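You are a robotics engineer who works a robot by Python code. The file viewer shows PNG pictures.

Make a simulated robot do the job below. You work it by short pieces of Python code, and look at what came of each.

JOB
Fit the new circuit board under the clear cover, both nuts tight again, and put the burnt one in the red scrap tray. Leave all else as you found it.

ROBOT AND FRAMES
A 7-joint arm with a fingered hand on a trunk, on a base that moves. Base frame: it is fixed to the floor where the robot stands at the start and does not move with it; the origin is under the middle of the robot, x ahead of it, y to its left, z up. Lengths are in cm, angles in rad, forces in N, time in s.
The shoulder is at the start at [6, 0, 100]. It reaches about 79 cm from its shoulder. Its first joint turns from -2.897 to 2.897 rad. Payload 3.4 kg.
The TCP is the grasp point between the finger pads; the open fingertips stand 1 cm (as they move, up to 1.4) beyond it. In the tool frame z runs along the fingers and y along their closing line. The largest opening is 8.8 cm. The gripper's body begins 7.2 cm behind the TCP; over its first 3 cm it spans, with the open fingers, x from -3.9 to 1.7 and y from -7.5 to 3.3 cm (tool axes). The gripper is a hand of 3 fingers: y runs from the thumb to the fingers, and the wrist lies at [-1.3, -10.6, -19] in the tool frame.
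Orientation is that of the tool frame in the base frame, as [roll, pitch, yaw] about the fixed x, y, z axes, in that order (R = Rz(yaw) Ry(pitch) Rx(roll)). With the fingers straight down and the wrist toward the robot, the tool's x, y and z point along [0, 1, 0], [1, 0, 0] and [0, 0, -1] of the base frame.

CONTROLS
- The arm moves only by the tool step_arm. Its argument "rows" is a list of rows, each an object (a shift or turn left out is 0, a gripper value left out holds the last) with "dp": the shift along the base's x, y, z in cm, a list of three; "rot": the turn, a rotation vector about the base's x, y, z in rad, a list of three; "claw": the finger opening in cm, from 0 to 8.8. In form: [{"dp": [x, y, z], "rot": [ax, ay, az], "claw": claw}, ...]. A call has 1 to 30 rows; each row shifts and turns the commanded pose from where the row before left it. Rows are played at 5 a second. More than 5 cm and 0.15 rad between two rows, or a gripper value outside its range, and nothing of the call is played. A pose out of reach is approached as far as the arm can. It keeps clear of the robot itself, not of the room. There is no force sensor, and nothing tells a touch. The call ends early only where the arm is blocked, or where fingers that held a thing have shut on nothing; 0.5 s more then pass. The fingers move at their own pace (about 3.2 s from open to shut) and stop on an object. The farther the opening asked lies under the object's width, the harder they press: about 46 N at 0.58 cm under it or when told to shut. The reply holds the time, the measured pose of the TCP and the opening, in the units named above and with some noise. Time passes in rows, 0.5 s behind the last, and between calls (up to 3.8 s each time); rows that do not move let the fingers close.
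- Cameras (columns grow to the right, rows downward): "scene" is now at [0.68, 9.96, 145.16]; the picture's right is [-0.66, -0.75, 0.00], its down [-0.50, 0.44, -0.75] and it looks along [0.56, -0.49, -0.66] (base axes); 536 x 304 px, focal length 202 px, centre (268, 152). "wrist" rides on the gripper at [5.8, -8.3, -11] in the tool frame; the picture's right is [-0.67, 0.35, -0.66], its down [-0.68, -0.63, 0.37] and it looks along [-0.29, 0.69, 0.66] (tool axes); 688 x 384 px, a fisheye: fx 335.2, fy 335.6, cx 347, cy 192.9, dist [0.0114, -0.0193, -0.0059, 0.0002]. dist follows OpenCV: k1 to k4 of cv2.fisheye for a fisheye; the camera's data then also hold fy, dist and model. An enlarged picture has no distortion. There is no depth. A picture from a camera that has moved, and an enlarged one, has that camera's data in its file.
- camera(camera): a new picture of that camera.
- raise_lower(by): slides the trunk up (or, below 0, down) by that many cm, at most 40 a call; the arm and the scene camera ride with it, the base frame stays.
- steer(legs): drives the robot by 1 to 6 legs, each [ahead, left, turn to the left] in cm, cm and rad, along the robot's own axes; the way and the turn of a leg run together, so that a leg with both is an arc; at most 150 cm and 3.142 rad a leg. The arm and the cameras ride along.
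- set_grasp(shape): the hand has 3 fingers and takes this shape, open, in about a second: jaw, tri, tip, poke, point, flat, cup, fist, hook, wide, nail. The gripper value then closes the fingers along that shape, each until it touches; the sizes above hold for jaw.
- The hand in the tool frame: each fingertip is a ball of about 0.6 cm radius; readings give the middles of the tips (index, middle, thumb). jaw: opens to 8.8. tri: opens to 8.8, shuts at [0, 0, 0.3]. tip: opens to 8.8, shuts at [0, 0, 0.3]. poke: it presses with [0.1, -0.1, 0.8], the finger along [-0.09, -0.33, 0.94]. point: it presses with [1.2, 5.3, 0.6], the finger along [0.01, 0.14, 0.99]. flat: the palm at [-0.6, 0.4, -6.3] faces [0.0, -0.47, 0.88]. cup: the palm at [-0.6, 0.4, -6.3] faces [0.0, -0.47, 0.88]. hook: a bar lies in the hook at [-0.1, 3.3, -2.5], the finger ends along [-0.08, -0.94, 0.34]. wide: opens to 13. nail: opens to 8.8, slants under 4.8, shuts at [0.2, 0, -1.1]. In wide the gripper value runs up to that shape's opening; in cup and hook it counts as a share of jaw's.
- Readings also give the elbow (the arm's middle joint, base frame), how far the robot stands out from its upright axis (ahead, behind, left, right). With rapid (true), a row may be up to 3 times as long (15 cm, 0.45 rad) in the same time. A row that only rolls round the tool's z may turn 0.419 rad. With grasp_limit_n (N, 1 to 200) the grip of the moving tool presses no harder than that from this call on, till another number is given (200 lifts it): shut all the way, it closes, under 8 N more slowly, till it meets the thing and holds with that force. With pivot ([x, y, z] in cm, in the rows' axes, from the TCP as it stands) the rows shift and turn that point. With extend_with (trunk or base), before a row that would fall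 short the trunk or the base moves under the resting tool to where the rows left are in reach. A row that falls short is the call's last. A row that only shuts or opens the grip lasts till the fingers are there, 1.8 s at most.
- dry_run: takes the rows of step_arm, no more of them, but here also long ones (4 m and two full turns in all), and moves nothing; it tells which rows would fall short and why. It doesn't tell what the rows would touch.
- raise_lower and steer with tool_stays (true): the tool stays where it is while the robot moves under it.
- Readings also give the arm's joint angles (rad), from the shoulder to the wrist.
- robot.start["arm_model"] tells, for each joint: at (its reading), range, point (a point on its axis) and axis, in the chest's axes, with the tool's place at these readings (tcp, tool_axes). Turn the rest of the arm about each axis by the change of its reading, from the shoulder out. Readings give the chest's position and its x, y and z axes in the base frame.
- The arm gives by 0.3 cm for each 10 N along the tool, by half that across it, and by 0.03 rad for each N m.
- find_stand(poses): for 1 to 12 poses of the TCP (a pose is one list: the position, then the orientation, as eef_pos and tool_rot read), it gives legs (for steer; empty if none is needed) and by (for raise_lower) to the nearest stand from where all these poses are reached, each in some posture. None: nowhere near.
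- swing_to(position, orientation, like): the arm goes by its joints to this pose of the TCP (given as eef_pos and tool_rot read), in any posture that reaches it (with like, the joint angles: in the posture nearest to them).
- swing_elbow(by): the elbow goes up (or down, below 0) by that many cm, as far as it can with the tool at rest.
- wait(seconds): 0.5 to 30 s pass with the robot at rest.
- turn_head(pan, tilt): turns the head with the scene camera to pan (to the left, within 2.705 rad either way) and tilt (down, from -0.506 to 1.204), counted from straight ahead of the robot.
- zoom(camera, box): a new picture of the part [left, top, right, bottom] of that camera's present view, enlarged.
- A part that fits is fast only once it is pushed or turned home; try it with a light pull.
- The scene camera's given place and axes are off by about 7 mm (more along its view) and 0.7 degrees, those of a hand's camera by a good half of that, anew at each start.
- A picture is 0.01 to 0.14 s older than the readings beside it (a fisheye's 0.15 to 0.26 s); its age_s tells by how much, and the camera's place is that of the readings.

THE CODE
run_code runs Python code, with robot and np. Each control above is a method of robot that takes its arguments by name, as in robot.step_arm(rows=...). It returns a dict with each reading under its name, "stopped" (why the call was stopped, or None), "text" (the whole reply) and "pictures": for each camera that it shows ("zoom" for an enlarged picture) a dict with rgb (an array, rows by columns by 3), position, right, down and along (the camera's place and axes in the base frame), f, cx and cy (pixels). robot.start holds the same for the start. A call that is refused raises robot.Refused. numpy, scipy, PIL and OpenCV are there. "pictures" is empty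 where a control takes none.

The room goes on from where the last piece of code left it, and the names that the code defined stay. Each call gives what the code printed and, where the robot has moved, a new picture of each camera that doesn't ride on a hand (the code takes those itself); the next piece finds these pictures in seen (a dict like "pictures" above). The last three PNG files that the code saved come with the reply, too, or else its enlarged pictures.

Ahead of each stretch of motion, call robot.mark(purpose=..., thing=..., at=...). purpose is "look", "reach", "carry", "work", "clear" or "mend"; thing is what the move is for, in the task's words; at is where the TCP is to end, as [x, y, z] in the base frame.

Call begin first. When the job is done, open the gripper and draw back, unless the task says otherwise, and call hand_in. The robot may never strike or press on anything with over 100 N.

Request:
begin()

```text
The code runs in /workdir/runs/start0.
clock: 0.0
eef_pos: [43.83, 3.51, 93.84]
tool_rot: [-3.141, 0.003, 1.571]
finger_gap: 8.77
shape: jaw
fingertips: [[0.57, 4.93, 0.19], [-0.89, 4.98, 0.3], [0.0, -5.0, 0.15]]
joint angles: [-0.035, -0.161, 0.045, 2.279, -0.115, 0.38, 0.175]
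elbow: [5.23, 0.06, 126.52]
trunk travel left (down, up): [-47.3, 11.7]
robot x, y, heading: [0.05, -0.17, 0.002]
stands out: [50.3, 24.5, 23.7, 23.7]
chest position: [-0.05, 0.07, 100.01]
chest axes: [[1.0, 0.0, 0.0006], [0.0, 1.0, -0.0006], [-0.0006, 0.0006, 1.0]]
head pan, tilt: [-0.719, 0.728]
at 0 s; pictures: scene
```

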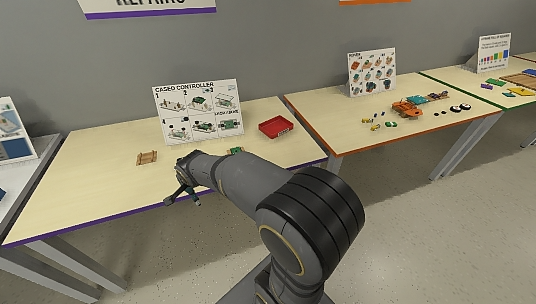

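```python
from PIL import Image
import json
print({k:v for k,v in robot.start.items() if k not in('pictures','text')})
def sv(p,n): Image.fromarray(np.asarray(p['rgb']).astype('uint8')).save(n)
r=robot.zoom(camera='scene',box=[145,70,255,150]); sv(r['pictures']['zoom'],'a.png'); print(r['text'])
r=robot.zoom(camera='scene',box=[120,105,310,210]); sv(r['pictures']['zoom'],'b.png')
r=robot.camera(camera='wrist'); sv(r['pictures']['wrist'],'c.png'); print({k:v for k,v in r['pictures']['wrist'].items() if k!='rgb'})
```

```text
{'stopped': None, 'clock': 0.0, 'eef_pos': [43.83, 3.51, 93.84], 'tool_rot': [-3.141, 0.003, 1.571], 'finger_gap': 8.77, 'shape': 'jaw', 'fingertips': [[0.57, 4.93, 0.19], [-0.89, 4.98, 0.3], [0.0, -5.0, 0.15]], 'joint angles': [-0.035, -0.161, 0.045, 2.279, -0.115, 0.38, 0.175], 'elbow': [5.23, 0.06, 126.52], 'trunk travel left (down, up)': [-47.3, 11.7], 'robot x, y, heading': [0.05, -0.17, 0.002], 'stands out': [50.3, 24.5, 23.7, 23.7], 'chest position': [-0.05, 0.07, 100.01], 'chest axes': [[1.0, 0.0, 0.0006], [0.0, 1.0, -0.0006], [-0.0006, 0.0006, 1.0]], 'head pan, tilt': [-0.719, 0.728], 'arm_model': {'at': [-0.03438, -0.16092, 0.04538, 2.27992, -0.11554, 0.38066, 0.17523], 'range': [[-2.86234, 2.86234], [-1.46608, 2.05949], [-2.56563, 2.56563], [0.03491, 2.56563], [-2.86234, 2.86234], [-2.00713, 2.00713], [-3.00197, 3.00197]], 'point': [[6.05, -0.05, -15.32], [6.06, -0.06, 0.03], [4.81, -0.1, 7.74], [5.27, 0.06, 26.28], [15.51, 0.85, 24.02], [33.48, 2.21, 13.0], [37.69, 2.2, 7.41]], 'axis': [[-0.0006, 0.0006, -1.0], [-0.0343, 0.9994, 0.0006], [-0.1596, -0.0061, 0.9872], [-0.0791, 0.9968, -0.0067], [0.8508, 0.064, -0.5216], [-0.1384, 0.9848, -0.1049], [0.6015, -0.0006, -0.7989]], 'slides': [False, False, False, False, False, False, False], 'tcp':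 [44.06, 3.46, -5.98], 'tool_axes': [[0.0008, 1.0, -0.0001], [1.0, -0.0008, -0.0004], [-0.0004, -0.0001, -1.0]]}}
3.80 times; it has an f, cx and cy of its own
{'position': array([ 35.71,   9.44, 104.97]), 'right': array([ 0.3466, -0.6705,  0.6559]), 'down': array([-0.6302, -0.6844, -0.3667]), 'along': array([ 0.6948, -0.2862, -0.6598]), 'f': 335.2, 'cx': 347.0, 'cy': 192.9, 'fy': 335.6, 'dist': array([ 0.0114, -0.0193, -0.0059,  0.0002]), 'model': 'fisheye', 'age_s': 0.17}
at 0 s; pictures: a.png, b.png, c.png
```

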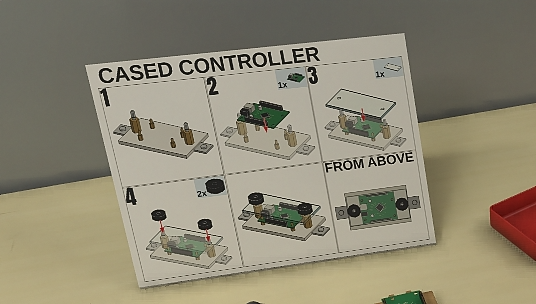

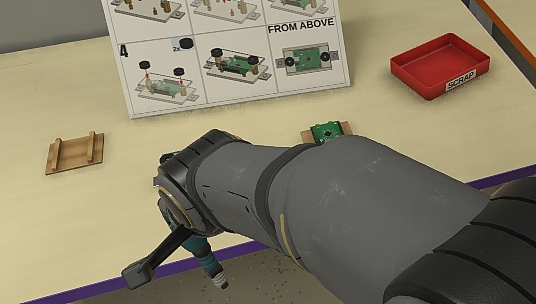

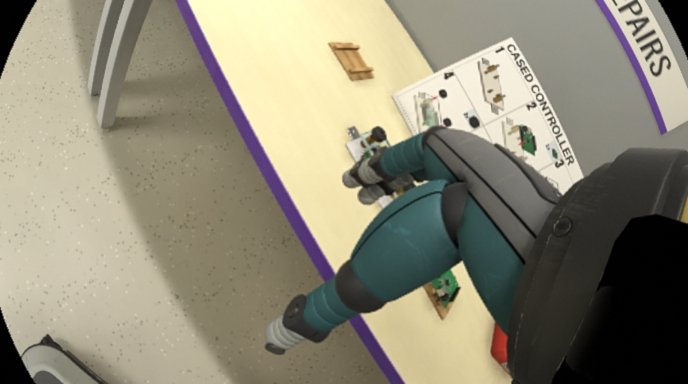

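```python
def Z(cam,box,n=None,scale=1):
    r=robot.zoom(camera=cam,box=box); p=r['pictures']['zoom']
    if n:
        im=Image.fromarray(np.asarray(p['rgb']).astype('uint8'))
        if scale!=1: im=im.resize((int(im.width*scale),int(im.height*scale)),Image.LANCZOS)
        im.save(n)
    return p
Z('scene',[160,85,220,119],'a.png',2)
Z('scene',[195,82,255,116],'b.png',2)
Z('scene',[185,108,245,142],'c.png',2)
```

```text
at 0 s; pictures: a.png, b.png, c.png
```

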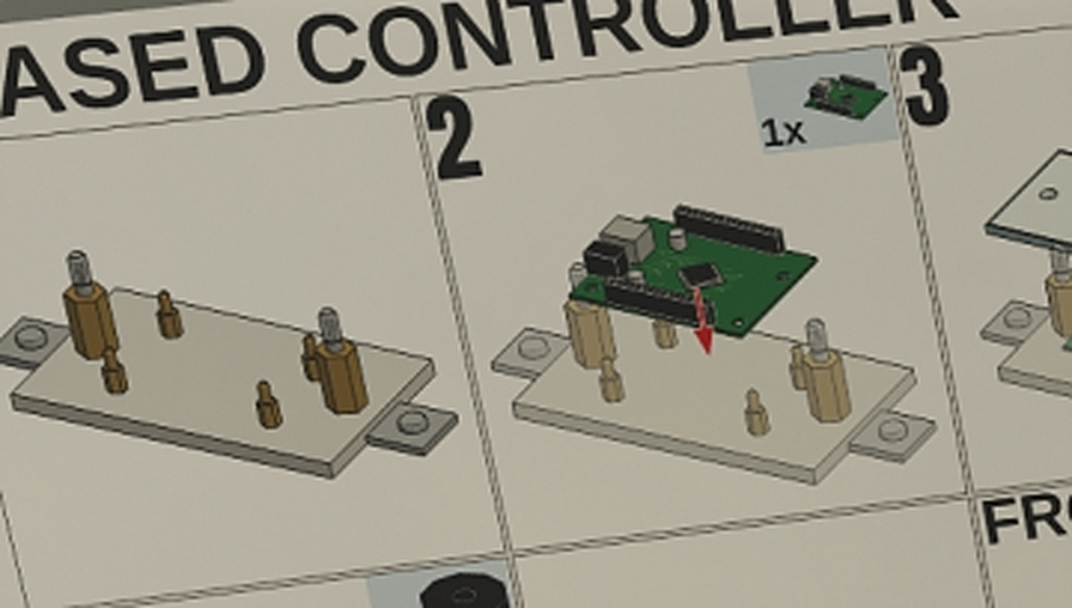

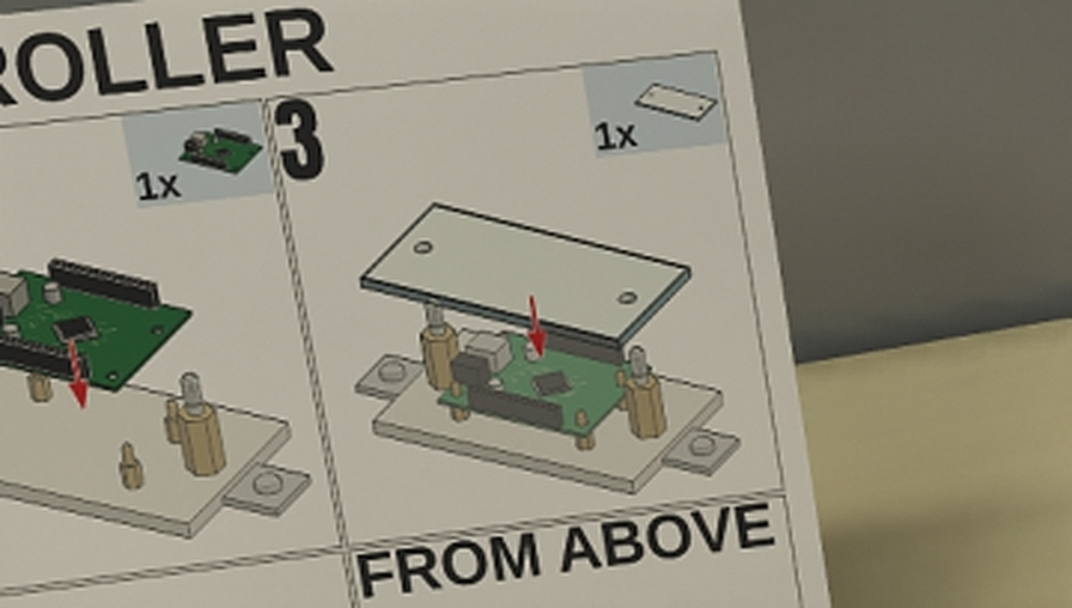

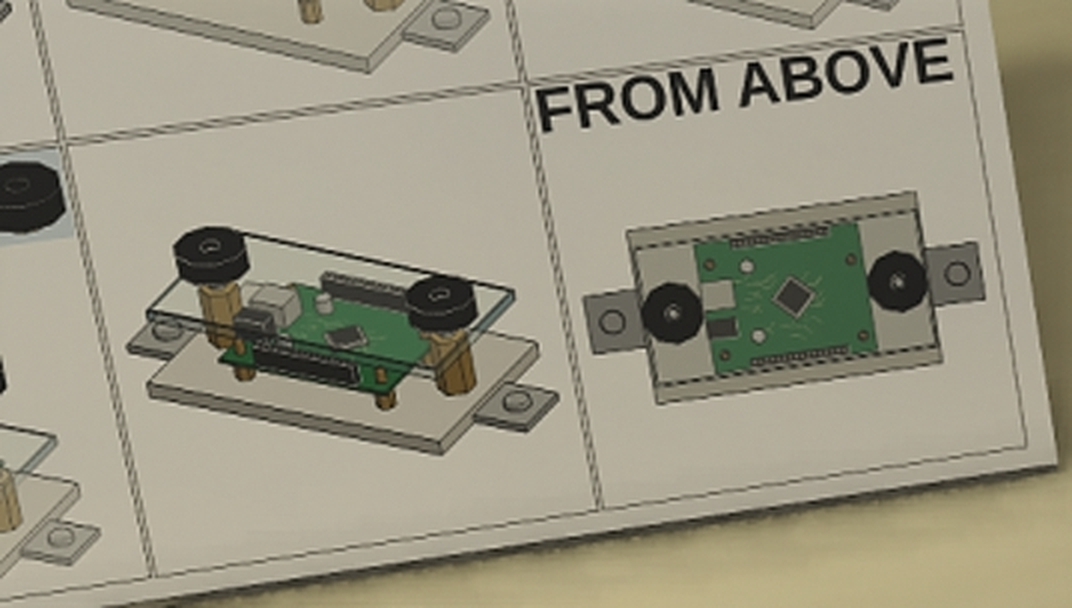

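```python
p=Z('wrist',[320,110,440,220],'a.png',1.5);print({k:v for k,v in p.items() if k!='rgb'}, p['rgb'].shape)
Z('wrist',[310,25,400,95],'b.png',1.5)
Z('wrist',[400,255,490,330],'c.png',1.5)
```

```text
{'position': array([ 35.71,   9.44, 104.97]), 'right': array([ 0.3466, -0.6705,  0.6559]), 'down': array([-0.6302, -0.6844, -0.3667]), 'along': array([ 0.6948, -0.2862, -0.6598]), 'f': 1846.4, 'cx': 151.6, 'cy': 506.0, 'age_s': 0.17} (688, 688, 3)
at 0 s; pictures: a.png, b.png, c.png
```

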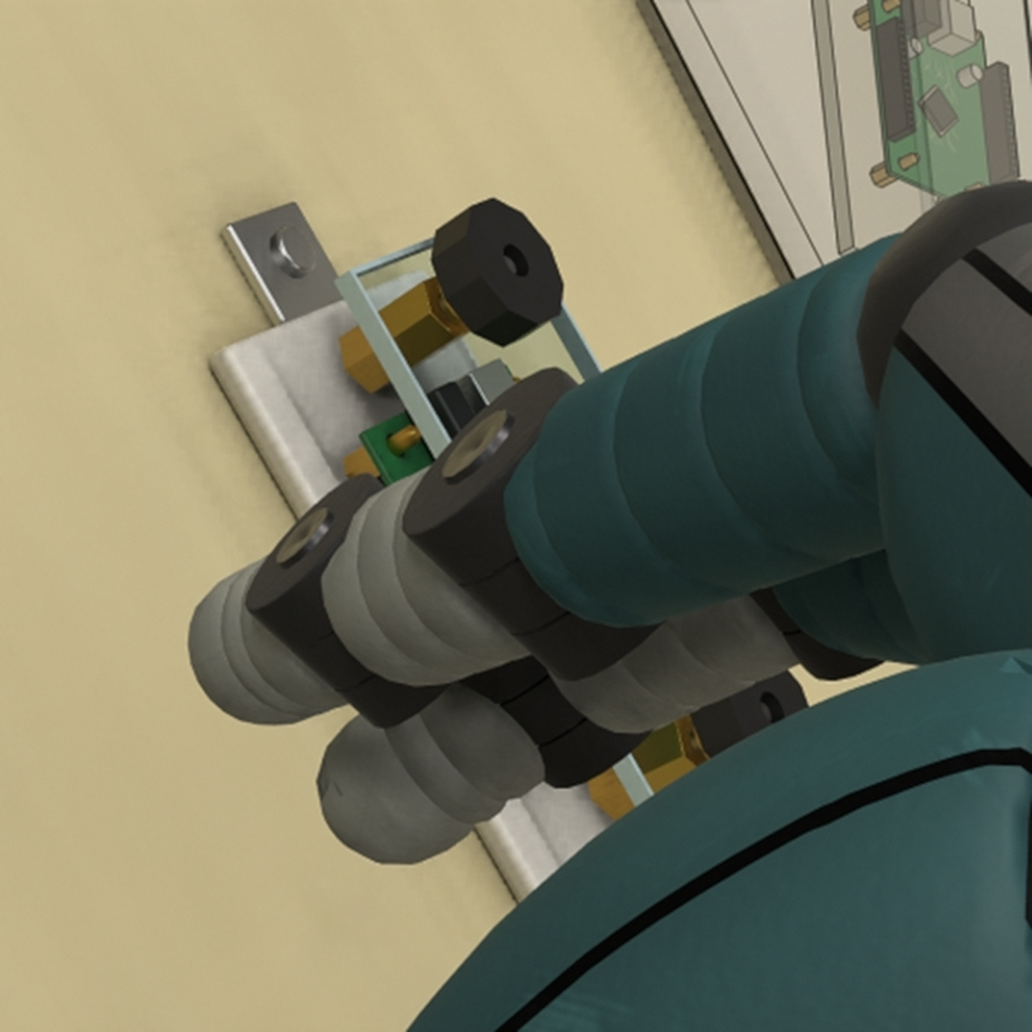

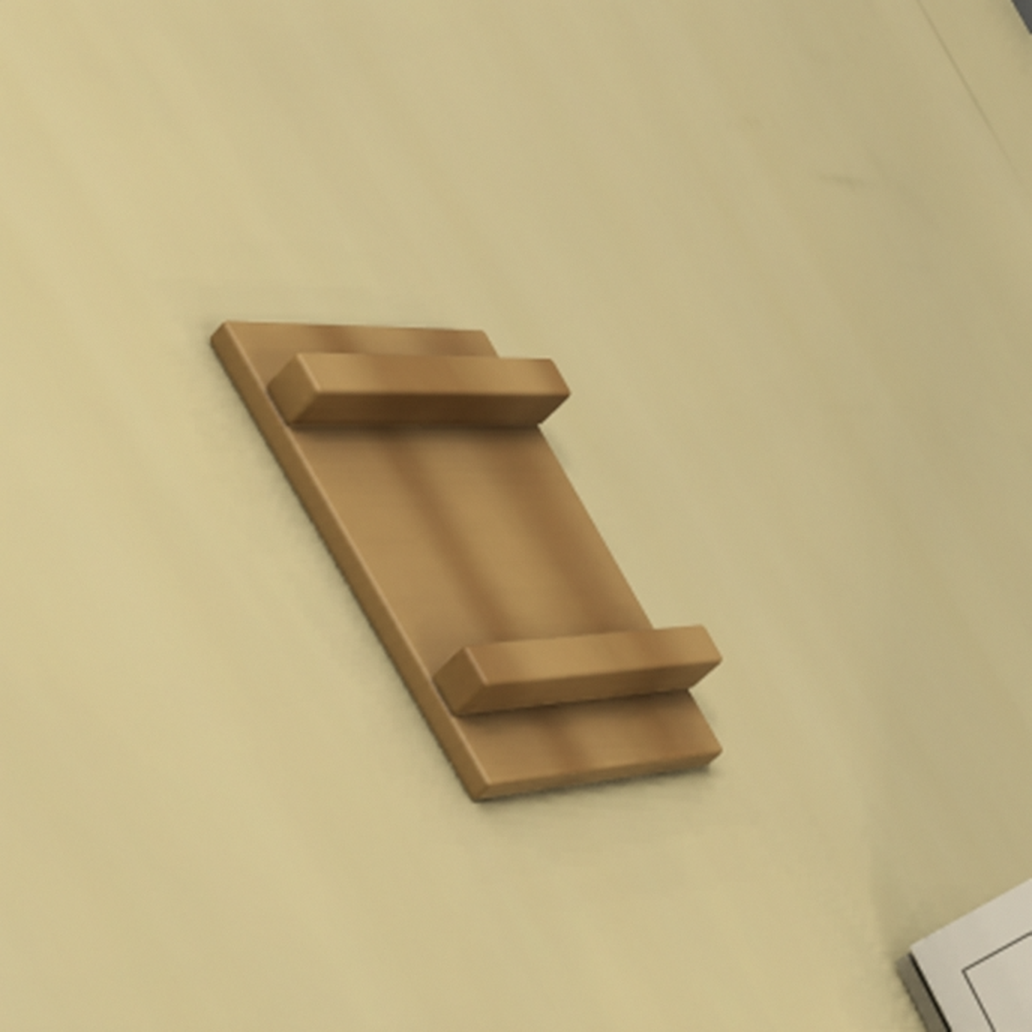

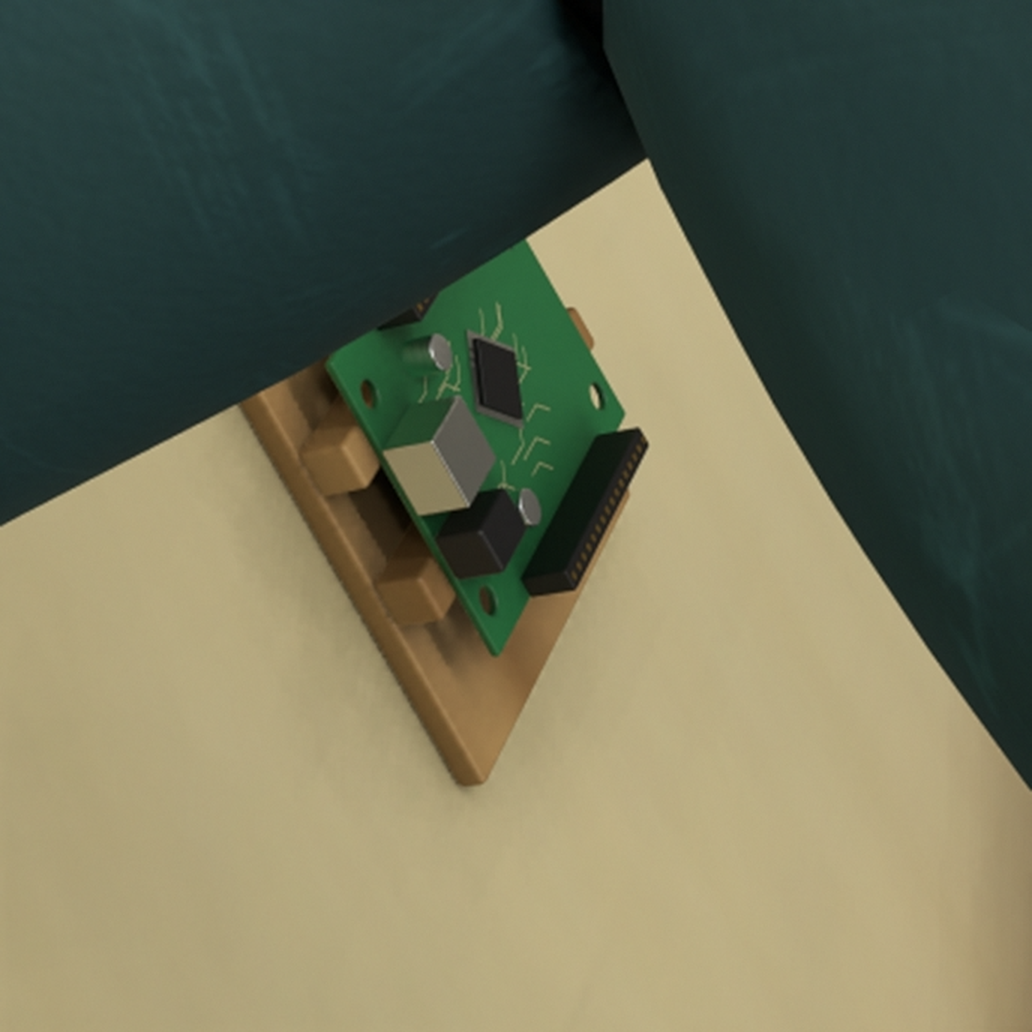

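```python
import cv2
from scipy.spatial.transform import Rotation as Rot
P={}
P['w0_ctl']=Z('wrist',[320,110,440,220]);P['w0_rack']=Z('wrist',[310,25,400,95]);P['w0_new']=Z('wrist',[400,255,490,330])
P['s0_rack']=Z('scene',[125,145,170,171],'a.png',2)
P['s0_new']=Z('scene',[215,138,260,164],'b.png',2)
P['s0_tray']=Z('scene',[246,108,306,142],'c.png',2)
def ray(p,u,v):
    if p.get('model')=='fisheye':
        K=np.array([[p['f'],0,p['cx']],[0,p['fy'],p['cy']],[0,0,1]])
        x,y=cv2.fisheye.undistortPoints(np.array([[[u,v]]],float),K,np.array(p['dist'],float))[0,0]
    else: x,y=(u-p['cx'])/p['f'],(v-p['cy'])/p['f']
    d=x*np.array(p['right'])+y*np.array(p['down'])+np.array(p['along'])
    return np.array(p['position'],float),d/np.linalg.norm(d)
def tri(*rays):
    A=np.zeros((3,3));b=np.zeros(3)
    for o,d in rays:
        M=np.eye(3)-np.outer(d,d);A+=M;b+=M@o
    x=np.linalg.solve(A,b)
    return x,[float(np.linalg.norm(np.cross(x-o,d))) for o,d in rays]
def onz(p,u,v,z):
    o,d=ray(p,u,v);return o+d*(z-o[2])/d[2]
def proj(p,X):
    X=np.atleast_2d(np.array(X,float))-np.array(p['position'])
    c=np.stack([X@np.array(p['right']),X@np.array(p['down']),X@np.array(p['along'])],1)
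    if p.get('model')=='fisheye':
        r=np.hypot(c[:,0],c[:,1]);th=np.arctan2(r,c[:,2]);k=p['dist']
        td=th*(1+k[0]*th**2+k[1]*th**4+k[2]*th**6+k[3]*th**8)
        return np.stack([p['cx']+p['f']*td*c[:,0]/r,p['cy']+p['fy']*td*c[:,1]/r],1)
    return np.stack([p['cx']+p['f']*c[:,0]/c[:,2],p['cy']+p['f']*c[:,1]/c[:,2]],1)
np.set_printoptions(precision=3,suppress=True,linewidth=150)
for k in P: print(k,P[k]['rgb'].shape,P[k]['f'],P[k]['cx'],P[k]['cy'],P[k]['along'])
```

```text
w0_ctl (688, 688, 3) 1846.4 151.6 506.0 [ 0.695 -0.286 -0.66 ]
w0_rack (688, 688, 3) 2329.7 281.9 1335.3 [ 0.695 -0.286 -0.66 ]
w0_new (688, 688, 3) 2135.8 -344.6 -351.8 [ 0.695 -0.286 -0.66 ]
s0_rack (304, 536, 3) 2366.1 1676.9 81.8 [ 0.562 -0.492 -0.665]
s0_new (304, 536, 3) 2366.1 624.6 163.7 [ 0.562 -0.492 -0.665]
s0_tray (304, 536, 3) 1807.8 196.5 393.2 [ 0.562 -0.492 -0.665]
at 0 s; pictures: a.png, b.png, c.png
```

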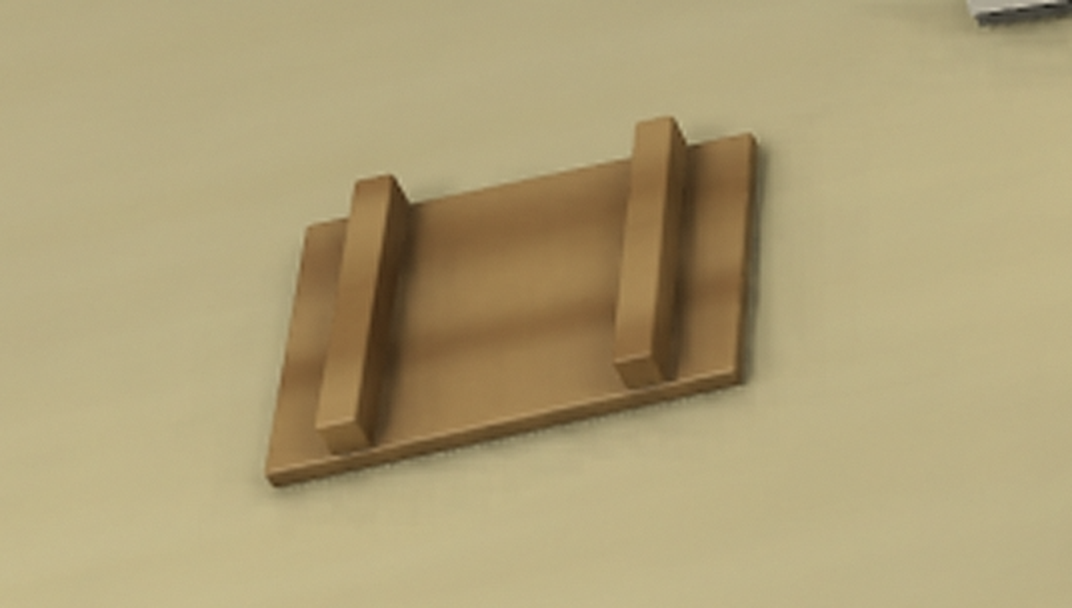

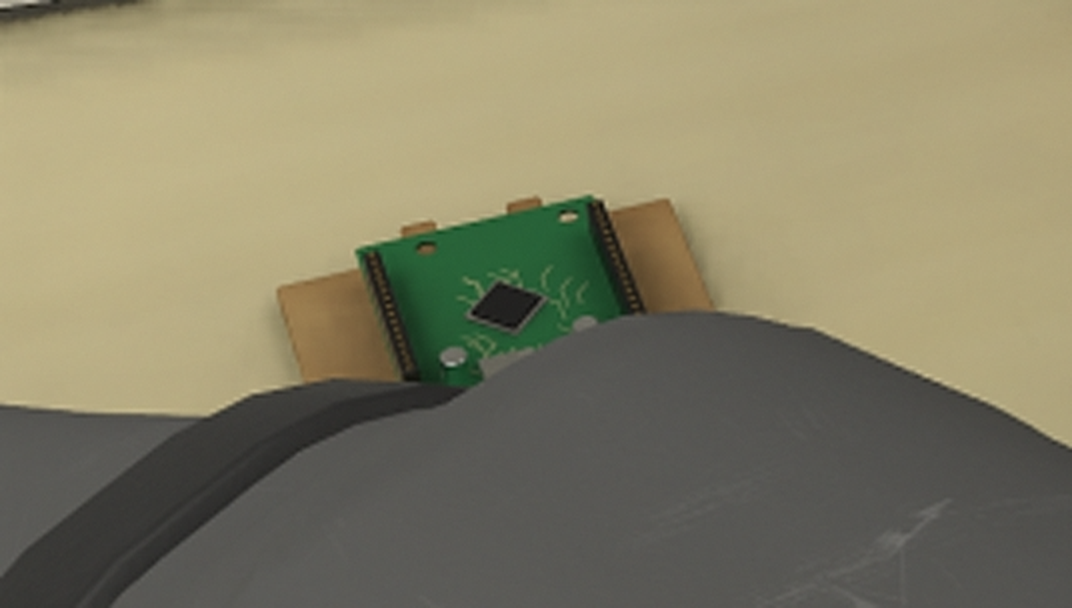

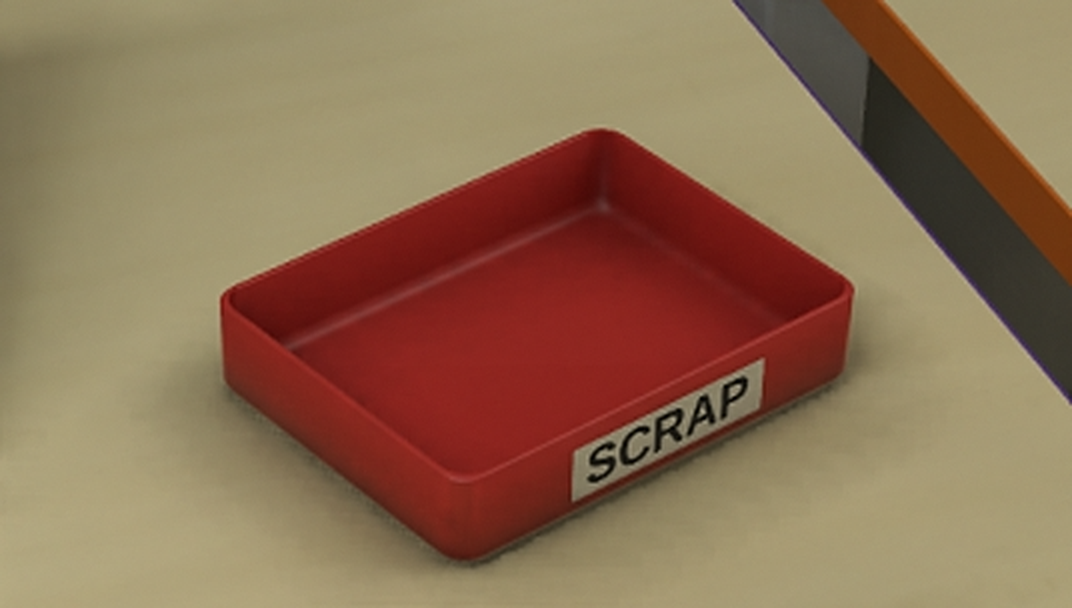

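```python
def R_(k,u,v,s): return ray(P[k],(u+.5)/s-.5,(v+.5)/s-.5)
def O_(k,u,v,s,z): return onz(P[k],(u+.5)/s-.5,(v+.5)/s-.5,z)
for a,b in [((306,226),(484,331)),((752,133),(721,750)),((738,370),(489,783)),((267,471),(227,321)),((318,428),(299,353)),((355,421),(320,392)),((616,360),(467,647)),((650,353),(486,684)),((670,116),(721,659)),((357,181),(551,359))]:
    print(tri(R_('s0_rack',*a,2),R_('w0_rack',*b,1.5)))
print('new')
for a,b in [((568,216),(597,396)),((592,196),(625,415)),((453,355),(438,352)),((507,306),(497,378))]:
    print(tri(R_('s0_new',*a,2),R_('w0_new',*b,1.5)))
```

```text
(array([108.038,  10.652,  71.025]), [0.9360151799383749, 0.9360151799383767])
(array([107.849,   1.269,  69.011]), [0.7365871862944238, 0.736587186294427])
(array([99.601,  4.484, 68.917]), [0.8029634330125499, 0.8029634330125512])
(array([98.7  , 13.666, 71.858]), [1.015929050778803, 1.0159290507787966])
(array([98.542, 12.397, 72.562]), [0.9651969304779986, 0.9651969304779974])
(array([98.71 , 11.705, 72.26 ]), [0.9288398129277126, 0.928839812927705])
(array([99.363,  6.638, 70.666]), [0.846504335682817, 0.8465043356828132])
(array([99.635,  5.917, 70.291]), [0.8059485494218054, 0.8059485494218034])
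(array([107.742,   2.725,  70.421]), [0.7454244450617122, 0.7454244450617126])
(array([107.773,   9.317,  71.856]), [0.9400868907796063, 0.94008689077961])
new
(array([ 74.67 , -34.033,  72.693]), [0.6006724078959442, 0.6006724078959254])
(array([ 74.805, -34.832,  72.77 ]), [0.6093382766022702, 0.6093382766022567])
(array([ 71.886, -28.979,  73.122]), [0.6392776046466283, 0.639277604646622])
(array([ 72.912, -31.086,  72.741]), [0.599068299868731, 0.5990682998687151])
at 0 s; pictures: none, as the robot has not moved
```

```python
P['s0']=robot.start['pictures']['scene']
P['w0']=robot.camera(camera='wrist')['pictures']['wrist']
for z in (70,72,74,76):
    print('z',z)
    print(' edge s',onz(P['s0'],2,245,z),onz(P['s0'],328,157,z),' w',onz(P['w0'],187,0,z),onz(P['w0'],334,272,z),onz(P['w0'],404,383,z))
    print(' rack s',[O_('s0_rack',*a,2,z+.5)[:2] for a in [(306,226),(752,133),(738,370),(267,471)]])
    print(' rack w',[O_('w0_rack',*a,1.5,z+.5)[:2] for a in [(484,331),(721,750),(489,783),(227,321)]])
    print(' new', O_('s0_new',507,306,2,z+2),O_('w0_new',497,378,1.5,z+2))
    print(' nuts', O_('w0_ctl',515,260,1.5,z+5),O_('w0_ctl',772,706,1.5,z+5))
    print(' tray', [O_('s0_tray',*a,2,z+3.5)[:2] for a in [(218,297),(600,124),(858,288),(460,486)]])
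    print(' sign', onz(P['s0'],166,146,z),onz(P['s0'],244,134,z))
Z('scene',[0,120,340,304],'a.png',2)
```

```text
z 70
 edge s [89.996 61.955 70.   ] [ 39.613 -67.522  70.   ]  w [77.448 36.072 70.   ] [59.652 -9.725 70.   ] [ 51.946 -29.446  70.   ]
 rack s [array([109.088,   9.728]), array([105.585,   0.731]), array([97.486,  3.814]), array([101.07 ,  12.764])]
 rack w [array([108.776,  11.598]), array([105.057,   2.295]), array([96.859,  5.467]), array([100.577,  14.801])]
 new [ 74.503 -31.659  72.   ] [ 72.858 -31.588  72.   ]
 nuts [83.852 -3.81  75.   ] [ 80.052 -13.721  75.   ]
 tray [array([ 84.767, -55.53 ]), array([ 84.256, -73.596]), array([ 70.325, -72.868]), array([ 70.968, -54.55 ])]
 sign [106.927  -4.804  70.   ] [ 86.62  -45.559  70.   ]
z 72
 edge s [87.62  60.571 72.   ] [ 38.577 -65.46   72.   ]  w [75.061 34.549 72.   ] [58.283 -8.629 72.   ] [ 51.017 -27.222  72.   ]
 rack s [array([106.183,   9.734]), array([102.775,   0.978]), array([94.893,  3.978]), array([98.381, 12.689])]
 rack w [array([104.537,  11.473]), array([101.034,   2.709]), array([93.311,  5.697]), array([96.813, 14.49 ])]
 new [ 72.485 -30.521  74.   ] [ 70.604 -29.099  74.   ]
 nuts [80.639 -2.926 77.   ] [ 77.093 -12.175  77.   ]
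 tray [array([ 82.42 , -53.702]), array([ 81.924, -71.264]), array([ 68.382, -70.557]), array([ 69.006, -52.75 ])]
 sign [104.1    -4.411  72.   ] [ 84.333 -44.082  72.   ]
z 74
 edge s [85.243 59.188 74.   ] [ 37.541 -63.398  74.   ]  w [72.674 33.026 74.   ] [56.914 -7.533 74.   ] [ 50.088 -24.998  74.   ]
 rack s [array([103.279,   9.741]), array([99.965,  1.226]), array([92.3  ,  4.143]), array([95.692, 12.614])]
 rack w [array([100.297,  11.348]), array([97.01 ,  3.124]), array([89.763,  5.928]), array([93.05 , 14.179])]
 new [ 70.467 -29.384  76.   ] [ 68.351 -26.61   76.   ]
 nuts [77.426 -2.042 79.   ] [ 74.134 -10.63   79.   ]
 tray [array([ 80.073, -51.874]), array([ 79.591, -68.932]), array([ 66.438, -68.245]), array([ 67.044, -50.949])]
 sign [101.272  -4.018  74.   ] [ 82.047 -42.604  74.   ]
z 76
 edge s [82.866 57.804 76.   ] [ 36.505 -61.336  76.   ]  w [70.287 31.503 76.   ] [55.544 -6.437 76.   ] [ 49.16  -22.774  76.   ]
 rack s [array([100.375,   9.747]), array([97.155,  1.473]), array([89.707,  4.307]), array([93.002, 12.538])]
 rack w [array([96.058, 11.223]), array([92.986,  3.538]), array([86.215,  6.158]), array([89.286, 13.868])]
 new [ 68.449 -28.246  78.   ] [ 66.097 -24.121  78.   ]
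 nuts [74.214 -1.157 81.   ] [71.175 -9.084 81.   ]
 tray [array([ 77.726, -50.047]), array([ 77.258, -66.6  ]), array([ 64.494, -65.933]), array([ 65.083, -49.149])]
 sign [98.445 -3.625 76.   ] [ 79.76  -41.127  76.   ]
at 0 s; pictures: a.png
```

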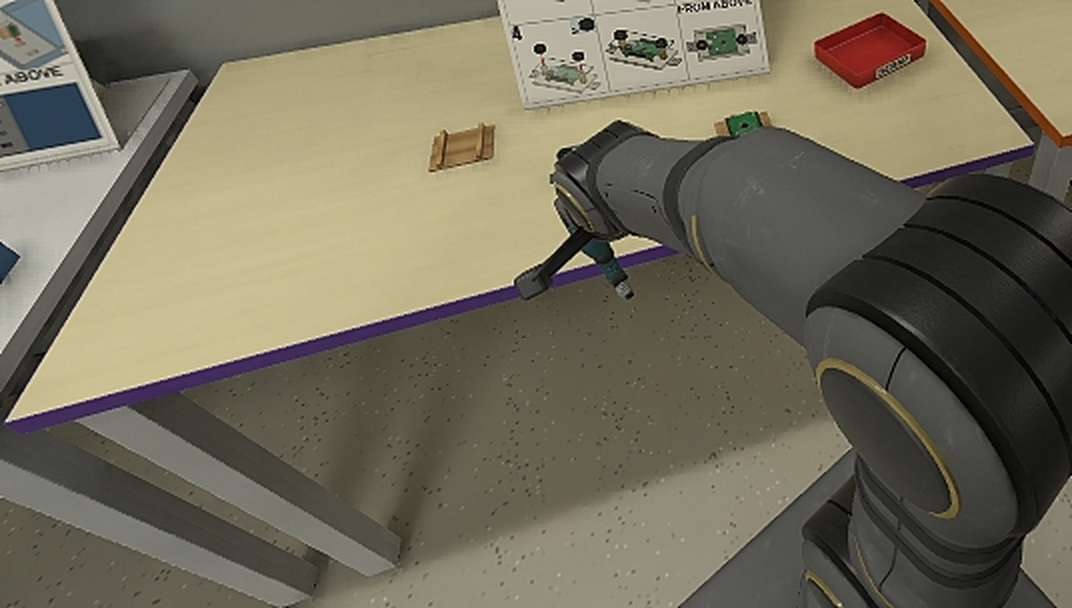

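```python
from scipy.optimize import least_squares
AM=robot.start['arm_model']
def fk(q,full=False):
    T=np.eye(4);pts=[]
    for i in range(7):
        ax=np.array(AM['axis'][i]);ax=ax/np.linalg.norm(ax);p=np.array(AM['point'][i])
        pts.append(T[:3,:3]@p+T[:3,3])
        R=Rot.from_rotvec(ax*(q[i]-AM['at'][i])).as_matrix()
        A=np.eye(4);A[:3,:3]=R;A[:3,3]=p-R@p
        T=T@A
    pos=T[:3,:3]@np.array(AM['tcp'])+T[:3,3];Rm=T[:3,:3]@np.array(AM['tool_axes']).T
    return (pos,Rm,pts) if full else (pos,Rm)
def Rdown(psi):  # tool y along direction psi, z down
    y=np.array([np.cos(psi),np.sin(psi),0]);z=np.array([0,0,-1.]);return np.stack([np.cross(y,z),y,z],1)
lo,hi=np.array(AM['range']).T
def ik(p,Rm,q0):
    def f(q):
        a,b=fk(q);return np.r_[a-p,30*Rot.from_matrix(b@Rm.T).as_rotvec(),0.05*(q-q0)]
    s=least_squares(f,np.clip(q0,lo+1e-3,hi-1e-3),bounds=(lo,hi));return s.x,np.linalg.norm(s.fun[:6])
for tgt in ([44.2,17.5,-23],[44.2,7.6,-23]):
  for sg in (1,-1):
    q=np.array(AM['at'])
    for psi in np.arange(0,3.3,0.2)*sg:
        q,e=ik(np.array(tgt),Rdown(psi),q)
        if abs(round(psi/0.2))%2==0: print(tgt,round(psi,1),q.round(2),round(e,2))
TH=-0.371;n_=np.array([np.cos(TH),np.sin(TH),0]);l_=np.array([-np.sin(TH),np.cos(TH),0])
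def W(a,b,z): return a*n_+b*l_+np.array([0,0,z])
def pose(p,psi): return list(map(float,p))+list(map(float,Rot.from_matrix(Rdown(psi)).as_euler('xyz')))
r=robot.find_stand(poses=[pose(W(76.2,26.5,77),TH+1.5),pose(W(76.2,26.5,77),TH-1.5),pose(W(76.2,16.6,77),TH+1.5),pose(W(76.2,16.6,77),TH-1.5),pose(W(89,44,74),TH),pose(W(76.4,-1.5,74),TH+1.57),pose(W(90.7,-29.7,74),TH-.6)])
print(r['text'])
```

```text
[44.2, 17.5, -23] 0.0 [-0.15  0.49  0.4   2.2  -1.86  0.47  2.19] 0.0
[44.2, 17.5, -23] 0.4 [ 0.11  0.51  0.54  2.23 -2.37  0.26  2.21] 0.0
[44.2, 17.5, -23] 0.8 [ 0.42  0.63  0.75  2.16 -2.71  0.04  2.02] 0.0
[44.2, 17.5, -23] 1.2 [ 0.51  0.74  0.8   2.02 -2.86 -0.26  1.74] 0.0
[44.2, 17.5, -23] 1.6 [ 0.41  0.81  0.7   1.83 -2.86 -0.6   1.42] 0.0
[44.2, 17.5, -23] 2.0 [ 0.22  0.86  0.54  1.61 -2.86 -0.94  1.14] 0.0
[44.2, 17.5, -23] 2.4 [-0.    0.92  0.34  1.39 -2.86 -1.23  0.86] 0.0
[44.2, 17.5, -23] 2.8 [-0.23  1.    0.12  1.2  -2.86 -1.48  0.56] 0.0
[44.2, 17.5, -23] 3.2 [-0.45  1.06 -0.12  1.08 -2.86 -1.63  0.22] 0.0
[44.2, 17.5, -23] -0.0 [-0.15  0.49  0.4   2.2  -1.86  0.47  2.19] 0.0
[44.2, 17.5, -23] -0.4 [-0.22  0.57  0.45  2.09 -1.49  0.75  2.24] 0.0
[44.2, 17.5, -23] -0.8 [-0.28  0.67  0.46  1.92 -1.23  1.01  2.36] 0.0
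[44.2, 17.5, -23] -1.2 [-0.32  0.78  0.46  1.71 -1.01  1.23  2.51] 0.0
[44.2, 17.5, -23] -1.6 [-0.33  0.9   0.44  1.49 -0.81  1.42  2.68] 0.0
[44.2, 17.5, -23] -2.0 [-0.32  1.    0.42  1.28 -0.63  1.57  2.88] 0.0
[44.2, 17.5, -23] -2.4 [-0.45  1.04  0.11  1.12 -0.22  1.62  3.  ] 0.0
[44.2, 17.5, -23] -2.8 [-0.73  1.14 -0.55  1.06  0.47  1.72  3.  ] 0.0
[44.2, 17.5, -23] -3.2 [-0.97  1.48 -1.32  1.17  1.32  2.01  3.  ] 0.86
[44.2, 7.6, -23] 0.0 [-0.5   0.39 -0.28  2.36  0.29 -0.22 -0.02] 0.0
[44.2, 7.6, -23] 0.4 [ 0.19  0.4   0.28  2.33 -0.54 -0.21  0.2 ] 0.0
[44.2, 7.6, -23] 0.8 [ 0.98  0.79  1.02  2.22 -0.96  0.12 -0.11] 0.0
[44.2, 7.6, -23] 1.2 [ 1.13  1.18  1.25  2.05 -0.89  0.56 -0.71] 0.0
[44.2, 7.6, -23] 1.6 [ 1.06  1.36  1.32  1.85 -0.83  0.91 -1.14] 0.0
[44.2, 7.6, -23] 2.0 [ 0.92  1.44  1.35  1.65 -0.8   1.22 -1.49] 0.0
[44.2, 7.6, -23] 2.4 [ 0.76  1.47  1.36  1.48 -0.81  1.49 -1.8 ] 0.0
[44.2, 7.6, -23] 2.8 [ 0.61  1.48  1.35  1.35 -0.88  1.71 -2.1 ] 0.0
[44.2, 7.6, -23] 3.2 [ 0.49  1.47  1.32  1.3  -0.98  1.85 -2.41] 0.0
[44.2, 7.6, -23] -0.0 [-0.5   0.39 -0.28  2.36  0.29 -0.22 -0.02] 0.0
[44.2, 7.6, -23] -0.4 [-1.27  0.66 -0.95  2.29  0.81  0.01  0.15] 0.0
[44.2, 7.6, -23] -0.8 [-1.53  1.08 -1.22  2.15  0.83  0.46  0.71] 0.0
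[44.2, 7.6, -23] -1.2 [-1.51  1.29 -1.29  1.97  0.78  0.84  1.15] 0.0
[44.2, 7.6, -23] -1.6 [-1.4   1.38 -1.32  1.77  0.76  1.17  1.5 ] 0.0
[44.2, 7.6, -23] -2.0 [-1.24  1.43 -1.33  1.58  0.78  1.45  1.82] 0.0
[44.2, 7.6, -23] -2.4 [-1.08  1.44 -1.31  1.42  0.85  1.68  2.14] 0.0
[44.2, 7.6, -23] -2.8 [-0.94  1.44 -1.29  1.32  0.97  1.85  2.46] 0.0
[44.2, 7.6, -23] -3.2 [-0.84  1.42 -1.26  1.3   1.11  1.92  2.78] 0.0
legs: [[45.0, -15.0, 0.0]]
by: 10.0
at 0 s; pictures: scene
```

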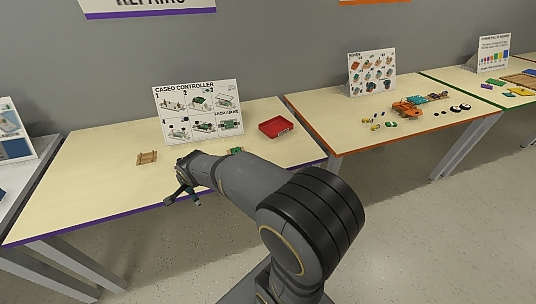

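```python
for tgt in ([44.2,17.5,-8],[44.2,7.6,-8]):
  for sg in (1,-1):
    q=np.array(AM['at'])
    for psi in np.arange(0,2.9,0.2)*sg:
        q,e=ik(np.array(tgt),Rdown(psi),q)
        if abs(round(psi/0.2))%2==0: print(tgt,round(psi,1),q.round(2),round(e,2),fk(q,True)[2][3].round(0))
for tgt,psi in (([57,35,-11],0),([44.4,-10.5,-11],1.57),([58.7,-38.7,-11],-.6)):
    q,e=ik(np.array(tgt),Rdown(psi),np.array(AM['at']));print(tgt,q.round(2),e)
```

```text
[44.2, 17.5, -8] 0.0 [-0.32  0.04  0.22  2.14 -0.72  0.5   1.1 ] 0.0 [10.  2. 26.]
[44.2, 17.5, -8] 0.4 [-0.2   0.02  0.2   2.16 -0.02  0.31  0.02] 0.0 [10.  1. 26.]
[44.2, 17.5, -8] 0.8 [-0.04  0.08  0.24  2.1   0.65  0.48 -1.03] 0.0 [11.  1. 26.]
[44.2, 17.5, -8] 1.2 [ 0.05  0.2   0.27  1.96  0.73  0.76 -1.48] 0.0 [14.  0. 25.]
[44.2, 17.5, -8] 1.6 [ 0.08  0.34  0.29  1.76  0.64  1.03 -1.74] 0.0 [18.  0. 23.]
[44.2, 17.5, -8] 2.0 [ 0.06  0.5   0.33  1.54  0.5   1.29 -1.94] 0.0 [21.  0. 21.]
[44.2, 17.5, -8] 2.4 [ 0.    0.65  0.36  1.32  0.34  1.54 -2.15] 0.0 [24.  1. 19.]
[44.2, 17.5, -8] 2.8 [-0.08  0.78  0.39  1.13  0.17  1.76 -2.38] 0.0 [26.  3. 16.]
[44.2, 17.5, -8] -0.0 [-0.32  0.04  0.22  2.14 -0.72  0.5   1.1 ] 0.0 [10.  2. 26.]
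[44.2, 17.5, -8] -0.4 [-0.42  0.14  0.23  2.02 -0.85  0.82  1.59] 0.0 [12.  3. 25.]
[44.2, 17.5, -8] -0.8 [-0.49  0.27  0.21  1.85 -0.8   1.12  1.9 ] 0.0 [15.  5. 24.]
[44.2, 17.5, -8] -1.2 [-0.54  0.42  0.18  1.64 -0.69  1.39  2.15] 0.0 [18.  7. 22.]
[44.2, 17.5, -8] -1.6 [-0.55  0.57  0.14  1.42 -0.55  1.62  2.38] 0.0 [20.  9. 20.]
[44.2, 17.5, -8] -2.0 [-0.53  0.7   0.09  1.21 -0.37  1.81  2.64] 0.0 [23. 10. 18.]
[44.2, 17.5, -8] -2.4 [-0.49  0.8   0.06  1.04 -0.17  1.94  2.93] 0.0 [25. 10. 16.]
[44.2, 17.5, -8] -2.8 [-0.77  0.9  -0.65  1.01  0.42  2.01  3.  ] 0.37 [23. 14. 14.]
[44.2, 7.6, -8] 0.0 [-0.03 -0.09  0.2   2.28 -0.36  0.34  0.53] 0.0 [ 7.  1. 26.]
[44.2, 7.6, -8] 0.4 [-0.19 -0.07 -0.11  2.26  0.51  0.37 -0.74] 0.0 [ 8. -0. 26.]
[44.2, 7.6, -8] 0.8 [-0.14  0.03 -0.17  2.15  0.82  0.66 -1.41] 0.0 [10. -0. 26.]
[44.2, 7.6, -8] 1.2 [-0.08  0.17 -0.17  1.98  0.82  0.96 -1.76] 0.0 [14. -0. 25.]
[44.2, 7.6, -8] 1.6 [-0.05  0.32 -0.14  1.79  0.73  1.23 -2.01] 0.0 [17. -0. 24.]
[44.2, 7.6, -8] 2.0 [-0.04  0.45 -0.09  1.59  0.61  1.46 -2.23] 0.0 [21.  0. 22.]
[44.2, 7.6, -8] 2.4 [-0.06  0.57 -0.04  1.41  0.45  1.66 -2.46] 0.0 [23.  1. 20.]
[44.2, 7.6, -8] 2.8 [-0.11  0.65  0.    1.28  0.27  1.8  -2.71] 0.0 [24.  2. 19.]
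[44.2, 7.6, -8] -0.0 [-0.03 -0.09  0.2   2.28 -0.36  0.34  0.53] 0.0 [ 7.  1. 26.]
[44.2, 7.6, -8] -0.4 [-0.03 -0.04  0.33  2.22 -0.79  0.61  1.35] 0.0 [ 8.  1. 26.]
[44.2, 7.6, -8] -0.8 [-0.09  0.09  0.37  2.09 -0.84  0.94  1.76] 0.0 [11.  2. 26.]
[44.2, 7.6, -8] -1.2 [-0.15  0.24  0.35  1.91 -0.78  1.23  2.06] 0.0 [15.  3. 25.]
[44.2, 7.6, -8] -1.6 [-0.2   0.39  0.31  1.71 -0.66  1.48  2.31] 0.0 [18.  3. 23.]
[44.2, 7.6, -8] -2.0 [-0.21  0.51  0.26  1.51 -0.51  1.67  2.56] 0.0 [21.  4. 21.]
[44.2, 7.6, -8] -2.4 [-0.19  0.62  0.21  1.35 -0.33  1.81  2.83] 0.0 [23.  4. 19.]
[44.2, 7.6, -8] -2.8 [-0.35  0.68 -0.15  1.24  0.01  1.87  3.  ] 0.0 [24.  6. 18.]
[57, 35, -11] [-0.79  0.87 -0.17  1.02 -0.4   0.79  0.93] 0.0005102439812369042
[44.4, -10.5, -11] [ 0.85  0.58  0.47  1.56  0.34  1.34 -2.11] 0.0003445421420699167
[58.7, -38.7, -11] [ 0.67  1.    0.02  0.79  0.03  0.71 -0.08] 0.000893432922819234
at 0 s; pictures: none, as the robot has not moved
```

```python
robot.mark(purpose='reach',thing='cased controller on the table',at=[float(x) for x in W(76,12.5,94)])
r=robot.steer(legs=[[33.3,3.0,TH]]);print(r['text'])
r=robot.turn_head(pan=0.1,tilt=0.9);print(r['text'])
P['w1']=robot.camera(camera='wrist')['pictures']['wrist'];sv(P['w1'],'a.png')
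```

```text
clock: 2.1
eef_pos: [76.45, -15.87, 93.83]
tool_rot: [-3.141, 0.002, 1.203]
finger_gap: 8.8
shape: jaw
fingertips: [[0.57, 4.93, 0.19], [-0.89, 4.98, 0.3], [0.0, -5.0, 0.15]]
joint angles: [-0.035, -0.159, 0.045, 2.279, -0.115, 0.38, 0.175]
elbow: [39.27, -5.1, 126.13]
trunk travel left (down, up): [-47.3, 11.7]
robot x, y, heading: [34.06, -3.04, -0.365]
stands out: [50.6, 26.0, 24.4, 26.7]
chest position: [34.07, -3.34, 99.9]
chest axes: [[0.9337, -0.3582, -0.0014], [0.3582, 0.9337, -0.0006], [0.0015, 0.0, 1.0]]
head pan, tilt: [-0.719, 0.728]
clock: 3.6
eef_pos: [76.26, -15.79, 93.91]
tool_rot: [3.14, 0.001, 1.203]
finger_gap: 8.8
shape: jaw
fingertips: [[0.57, 4.93, 0.19], [-0.89, 4.98, 0.3], [0.0, -5.0, 0.15]]
joint angles: [-0.033, -0.161, 0.045, 2.279, -0.117, 0.379, 0.176]
elbow: [38.74, -5.0, 125.93]
trunk travel left (down, up): [-47.3, 11.7]
robot x, y, heading: [34.05, -3.03, -0.365]
stands out: [50.4, 26.0, 24.4, 26.7]
chest position: [33.93, -3.2, 99.82]
chest axes: [[0.9337, -0.3581, 0.0005], [0.3581, 0.9337, -0.0006], [-0.0003, 0.0007, 1.0]]
head pan, tilt: [0.099, 0.901]
at 4 s; pictures: scene, a.png
```

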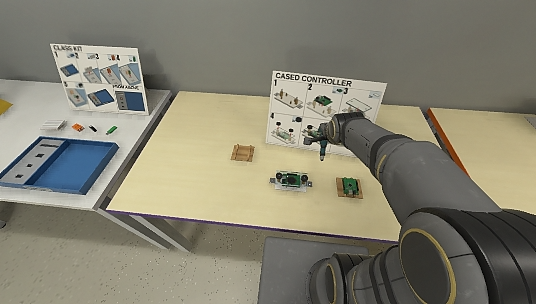

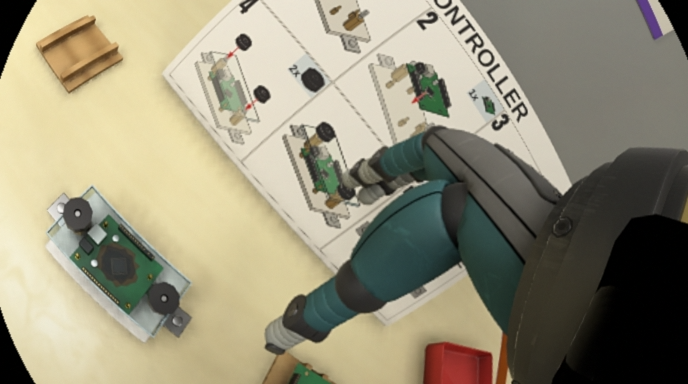

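```python
P['s1']=seen['scene']
P['s1_ctl']=Z('scene',[266,166,316,195],'a.png',2)
P['w1_ctl']=Z('wrist',[35,180,205,350],'b.png',1.5)
P['s1_new']=Z('scene',[325,174,372,201],'c.png',2)
for k in ('s1_ctl','w1_ctl','w1'): print({a:b for a,b in P[k].items() if a!='rgb'})
for i in range(5):
    r=robot.camera(camera='wrist');p=r['pictures']['wrist'];print(p['position'],p['right'],p['along'])
print(r.keys(), r['text'])
for i in range(3):
    r=robot.camera(camera='scene');p=r['pictures']['scene'];print(p['position'],p['right'],p['along'])
```

```text
{'position': array([ 41.69,  11.63, 143.68]), 'right': array([-0.264, -0.965,  0.001]), 'down': array([-0.756,  0.206, -0.621]), 'along': array([ 0.599, -0.164, -0.784]), 'f': 2121.3, 'cx': 26.9, 'cy': -146.8, 'age_s': 0.041}
{'position': array([ 70.51,  -7.09, 104.92]), 'right': array([ 0.084, -0.749,  0.658]), 'down': array([-0.834, -0.414, -0.365]), 'along': array([ 0.545, -0.518, -0.659]), 'f': 595.5, 'cx': 956.0, 'cy': 120.3, 'age_s': 0.189}
{'position': array([ 70.51,  -7.09, 104.92]), 'right': array([ 0.084, -0.749,  0.658]), 'down': array([-0.834, -0.414, -0.365]), 'along': array([ 0.545, -0.518, -0.659]), 'f': 335.2, 'cx': 347.0, 'cy': 192.9, 'fy': 335.6, 'dist': array([ 0.011, -0.019, -0.006,  0.   ]), 'model': 'fisheye', 'age_s': 0.189}
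[ 70.51  -7.09 104.92] [ 0.084 -0.749  0.658] [ 0.545 -0.518 -0.659]
[ 70.51  -7.09 104.92] [ 0.084 -0.749  0.658] [ 0.545 -0.518 -0.659]
[ 70.51  -7.09 104.92] [ 0.084 -0.749  0.658] [ 0.545 -0.518 -0.659]
[ 70.51  -7.09 104.92] [ 0.084 -0.749  0.658] [ 0.545 -0.518 -0.659]
[ 70.51  -7.09 104.92] [ 0.084 -0.749  0.658] [ 0.545 -0.518 -0.659]
dict_keys(['stopped', 'text', 'taken', 'pictures']) taken
[ 41.69  11.63 143.68] [-0.264 -0.965  0.001] [ 0.599 -0.164 -0.784]
[ 41.69  11.63 143.68] [-0.264 -0.965  0.001] [ 0.599 -0.164 -0.784]
[ 41.69  11.63 143.68] [-0.264 -0.965  0.001] [ 0.599 -0.164 -0.784]
at 4 s; pictures: a.png, b.png, c.png
```

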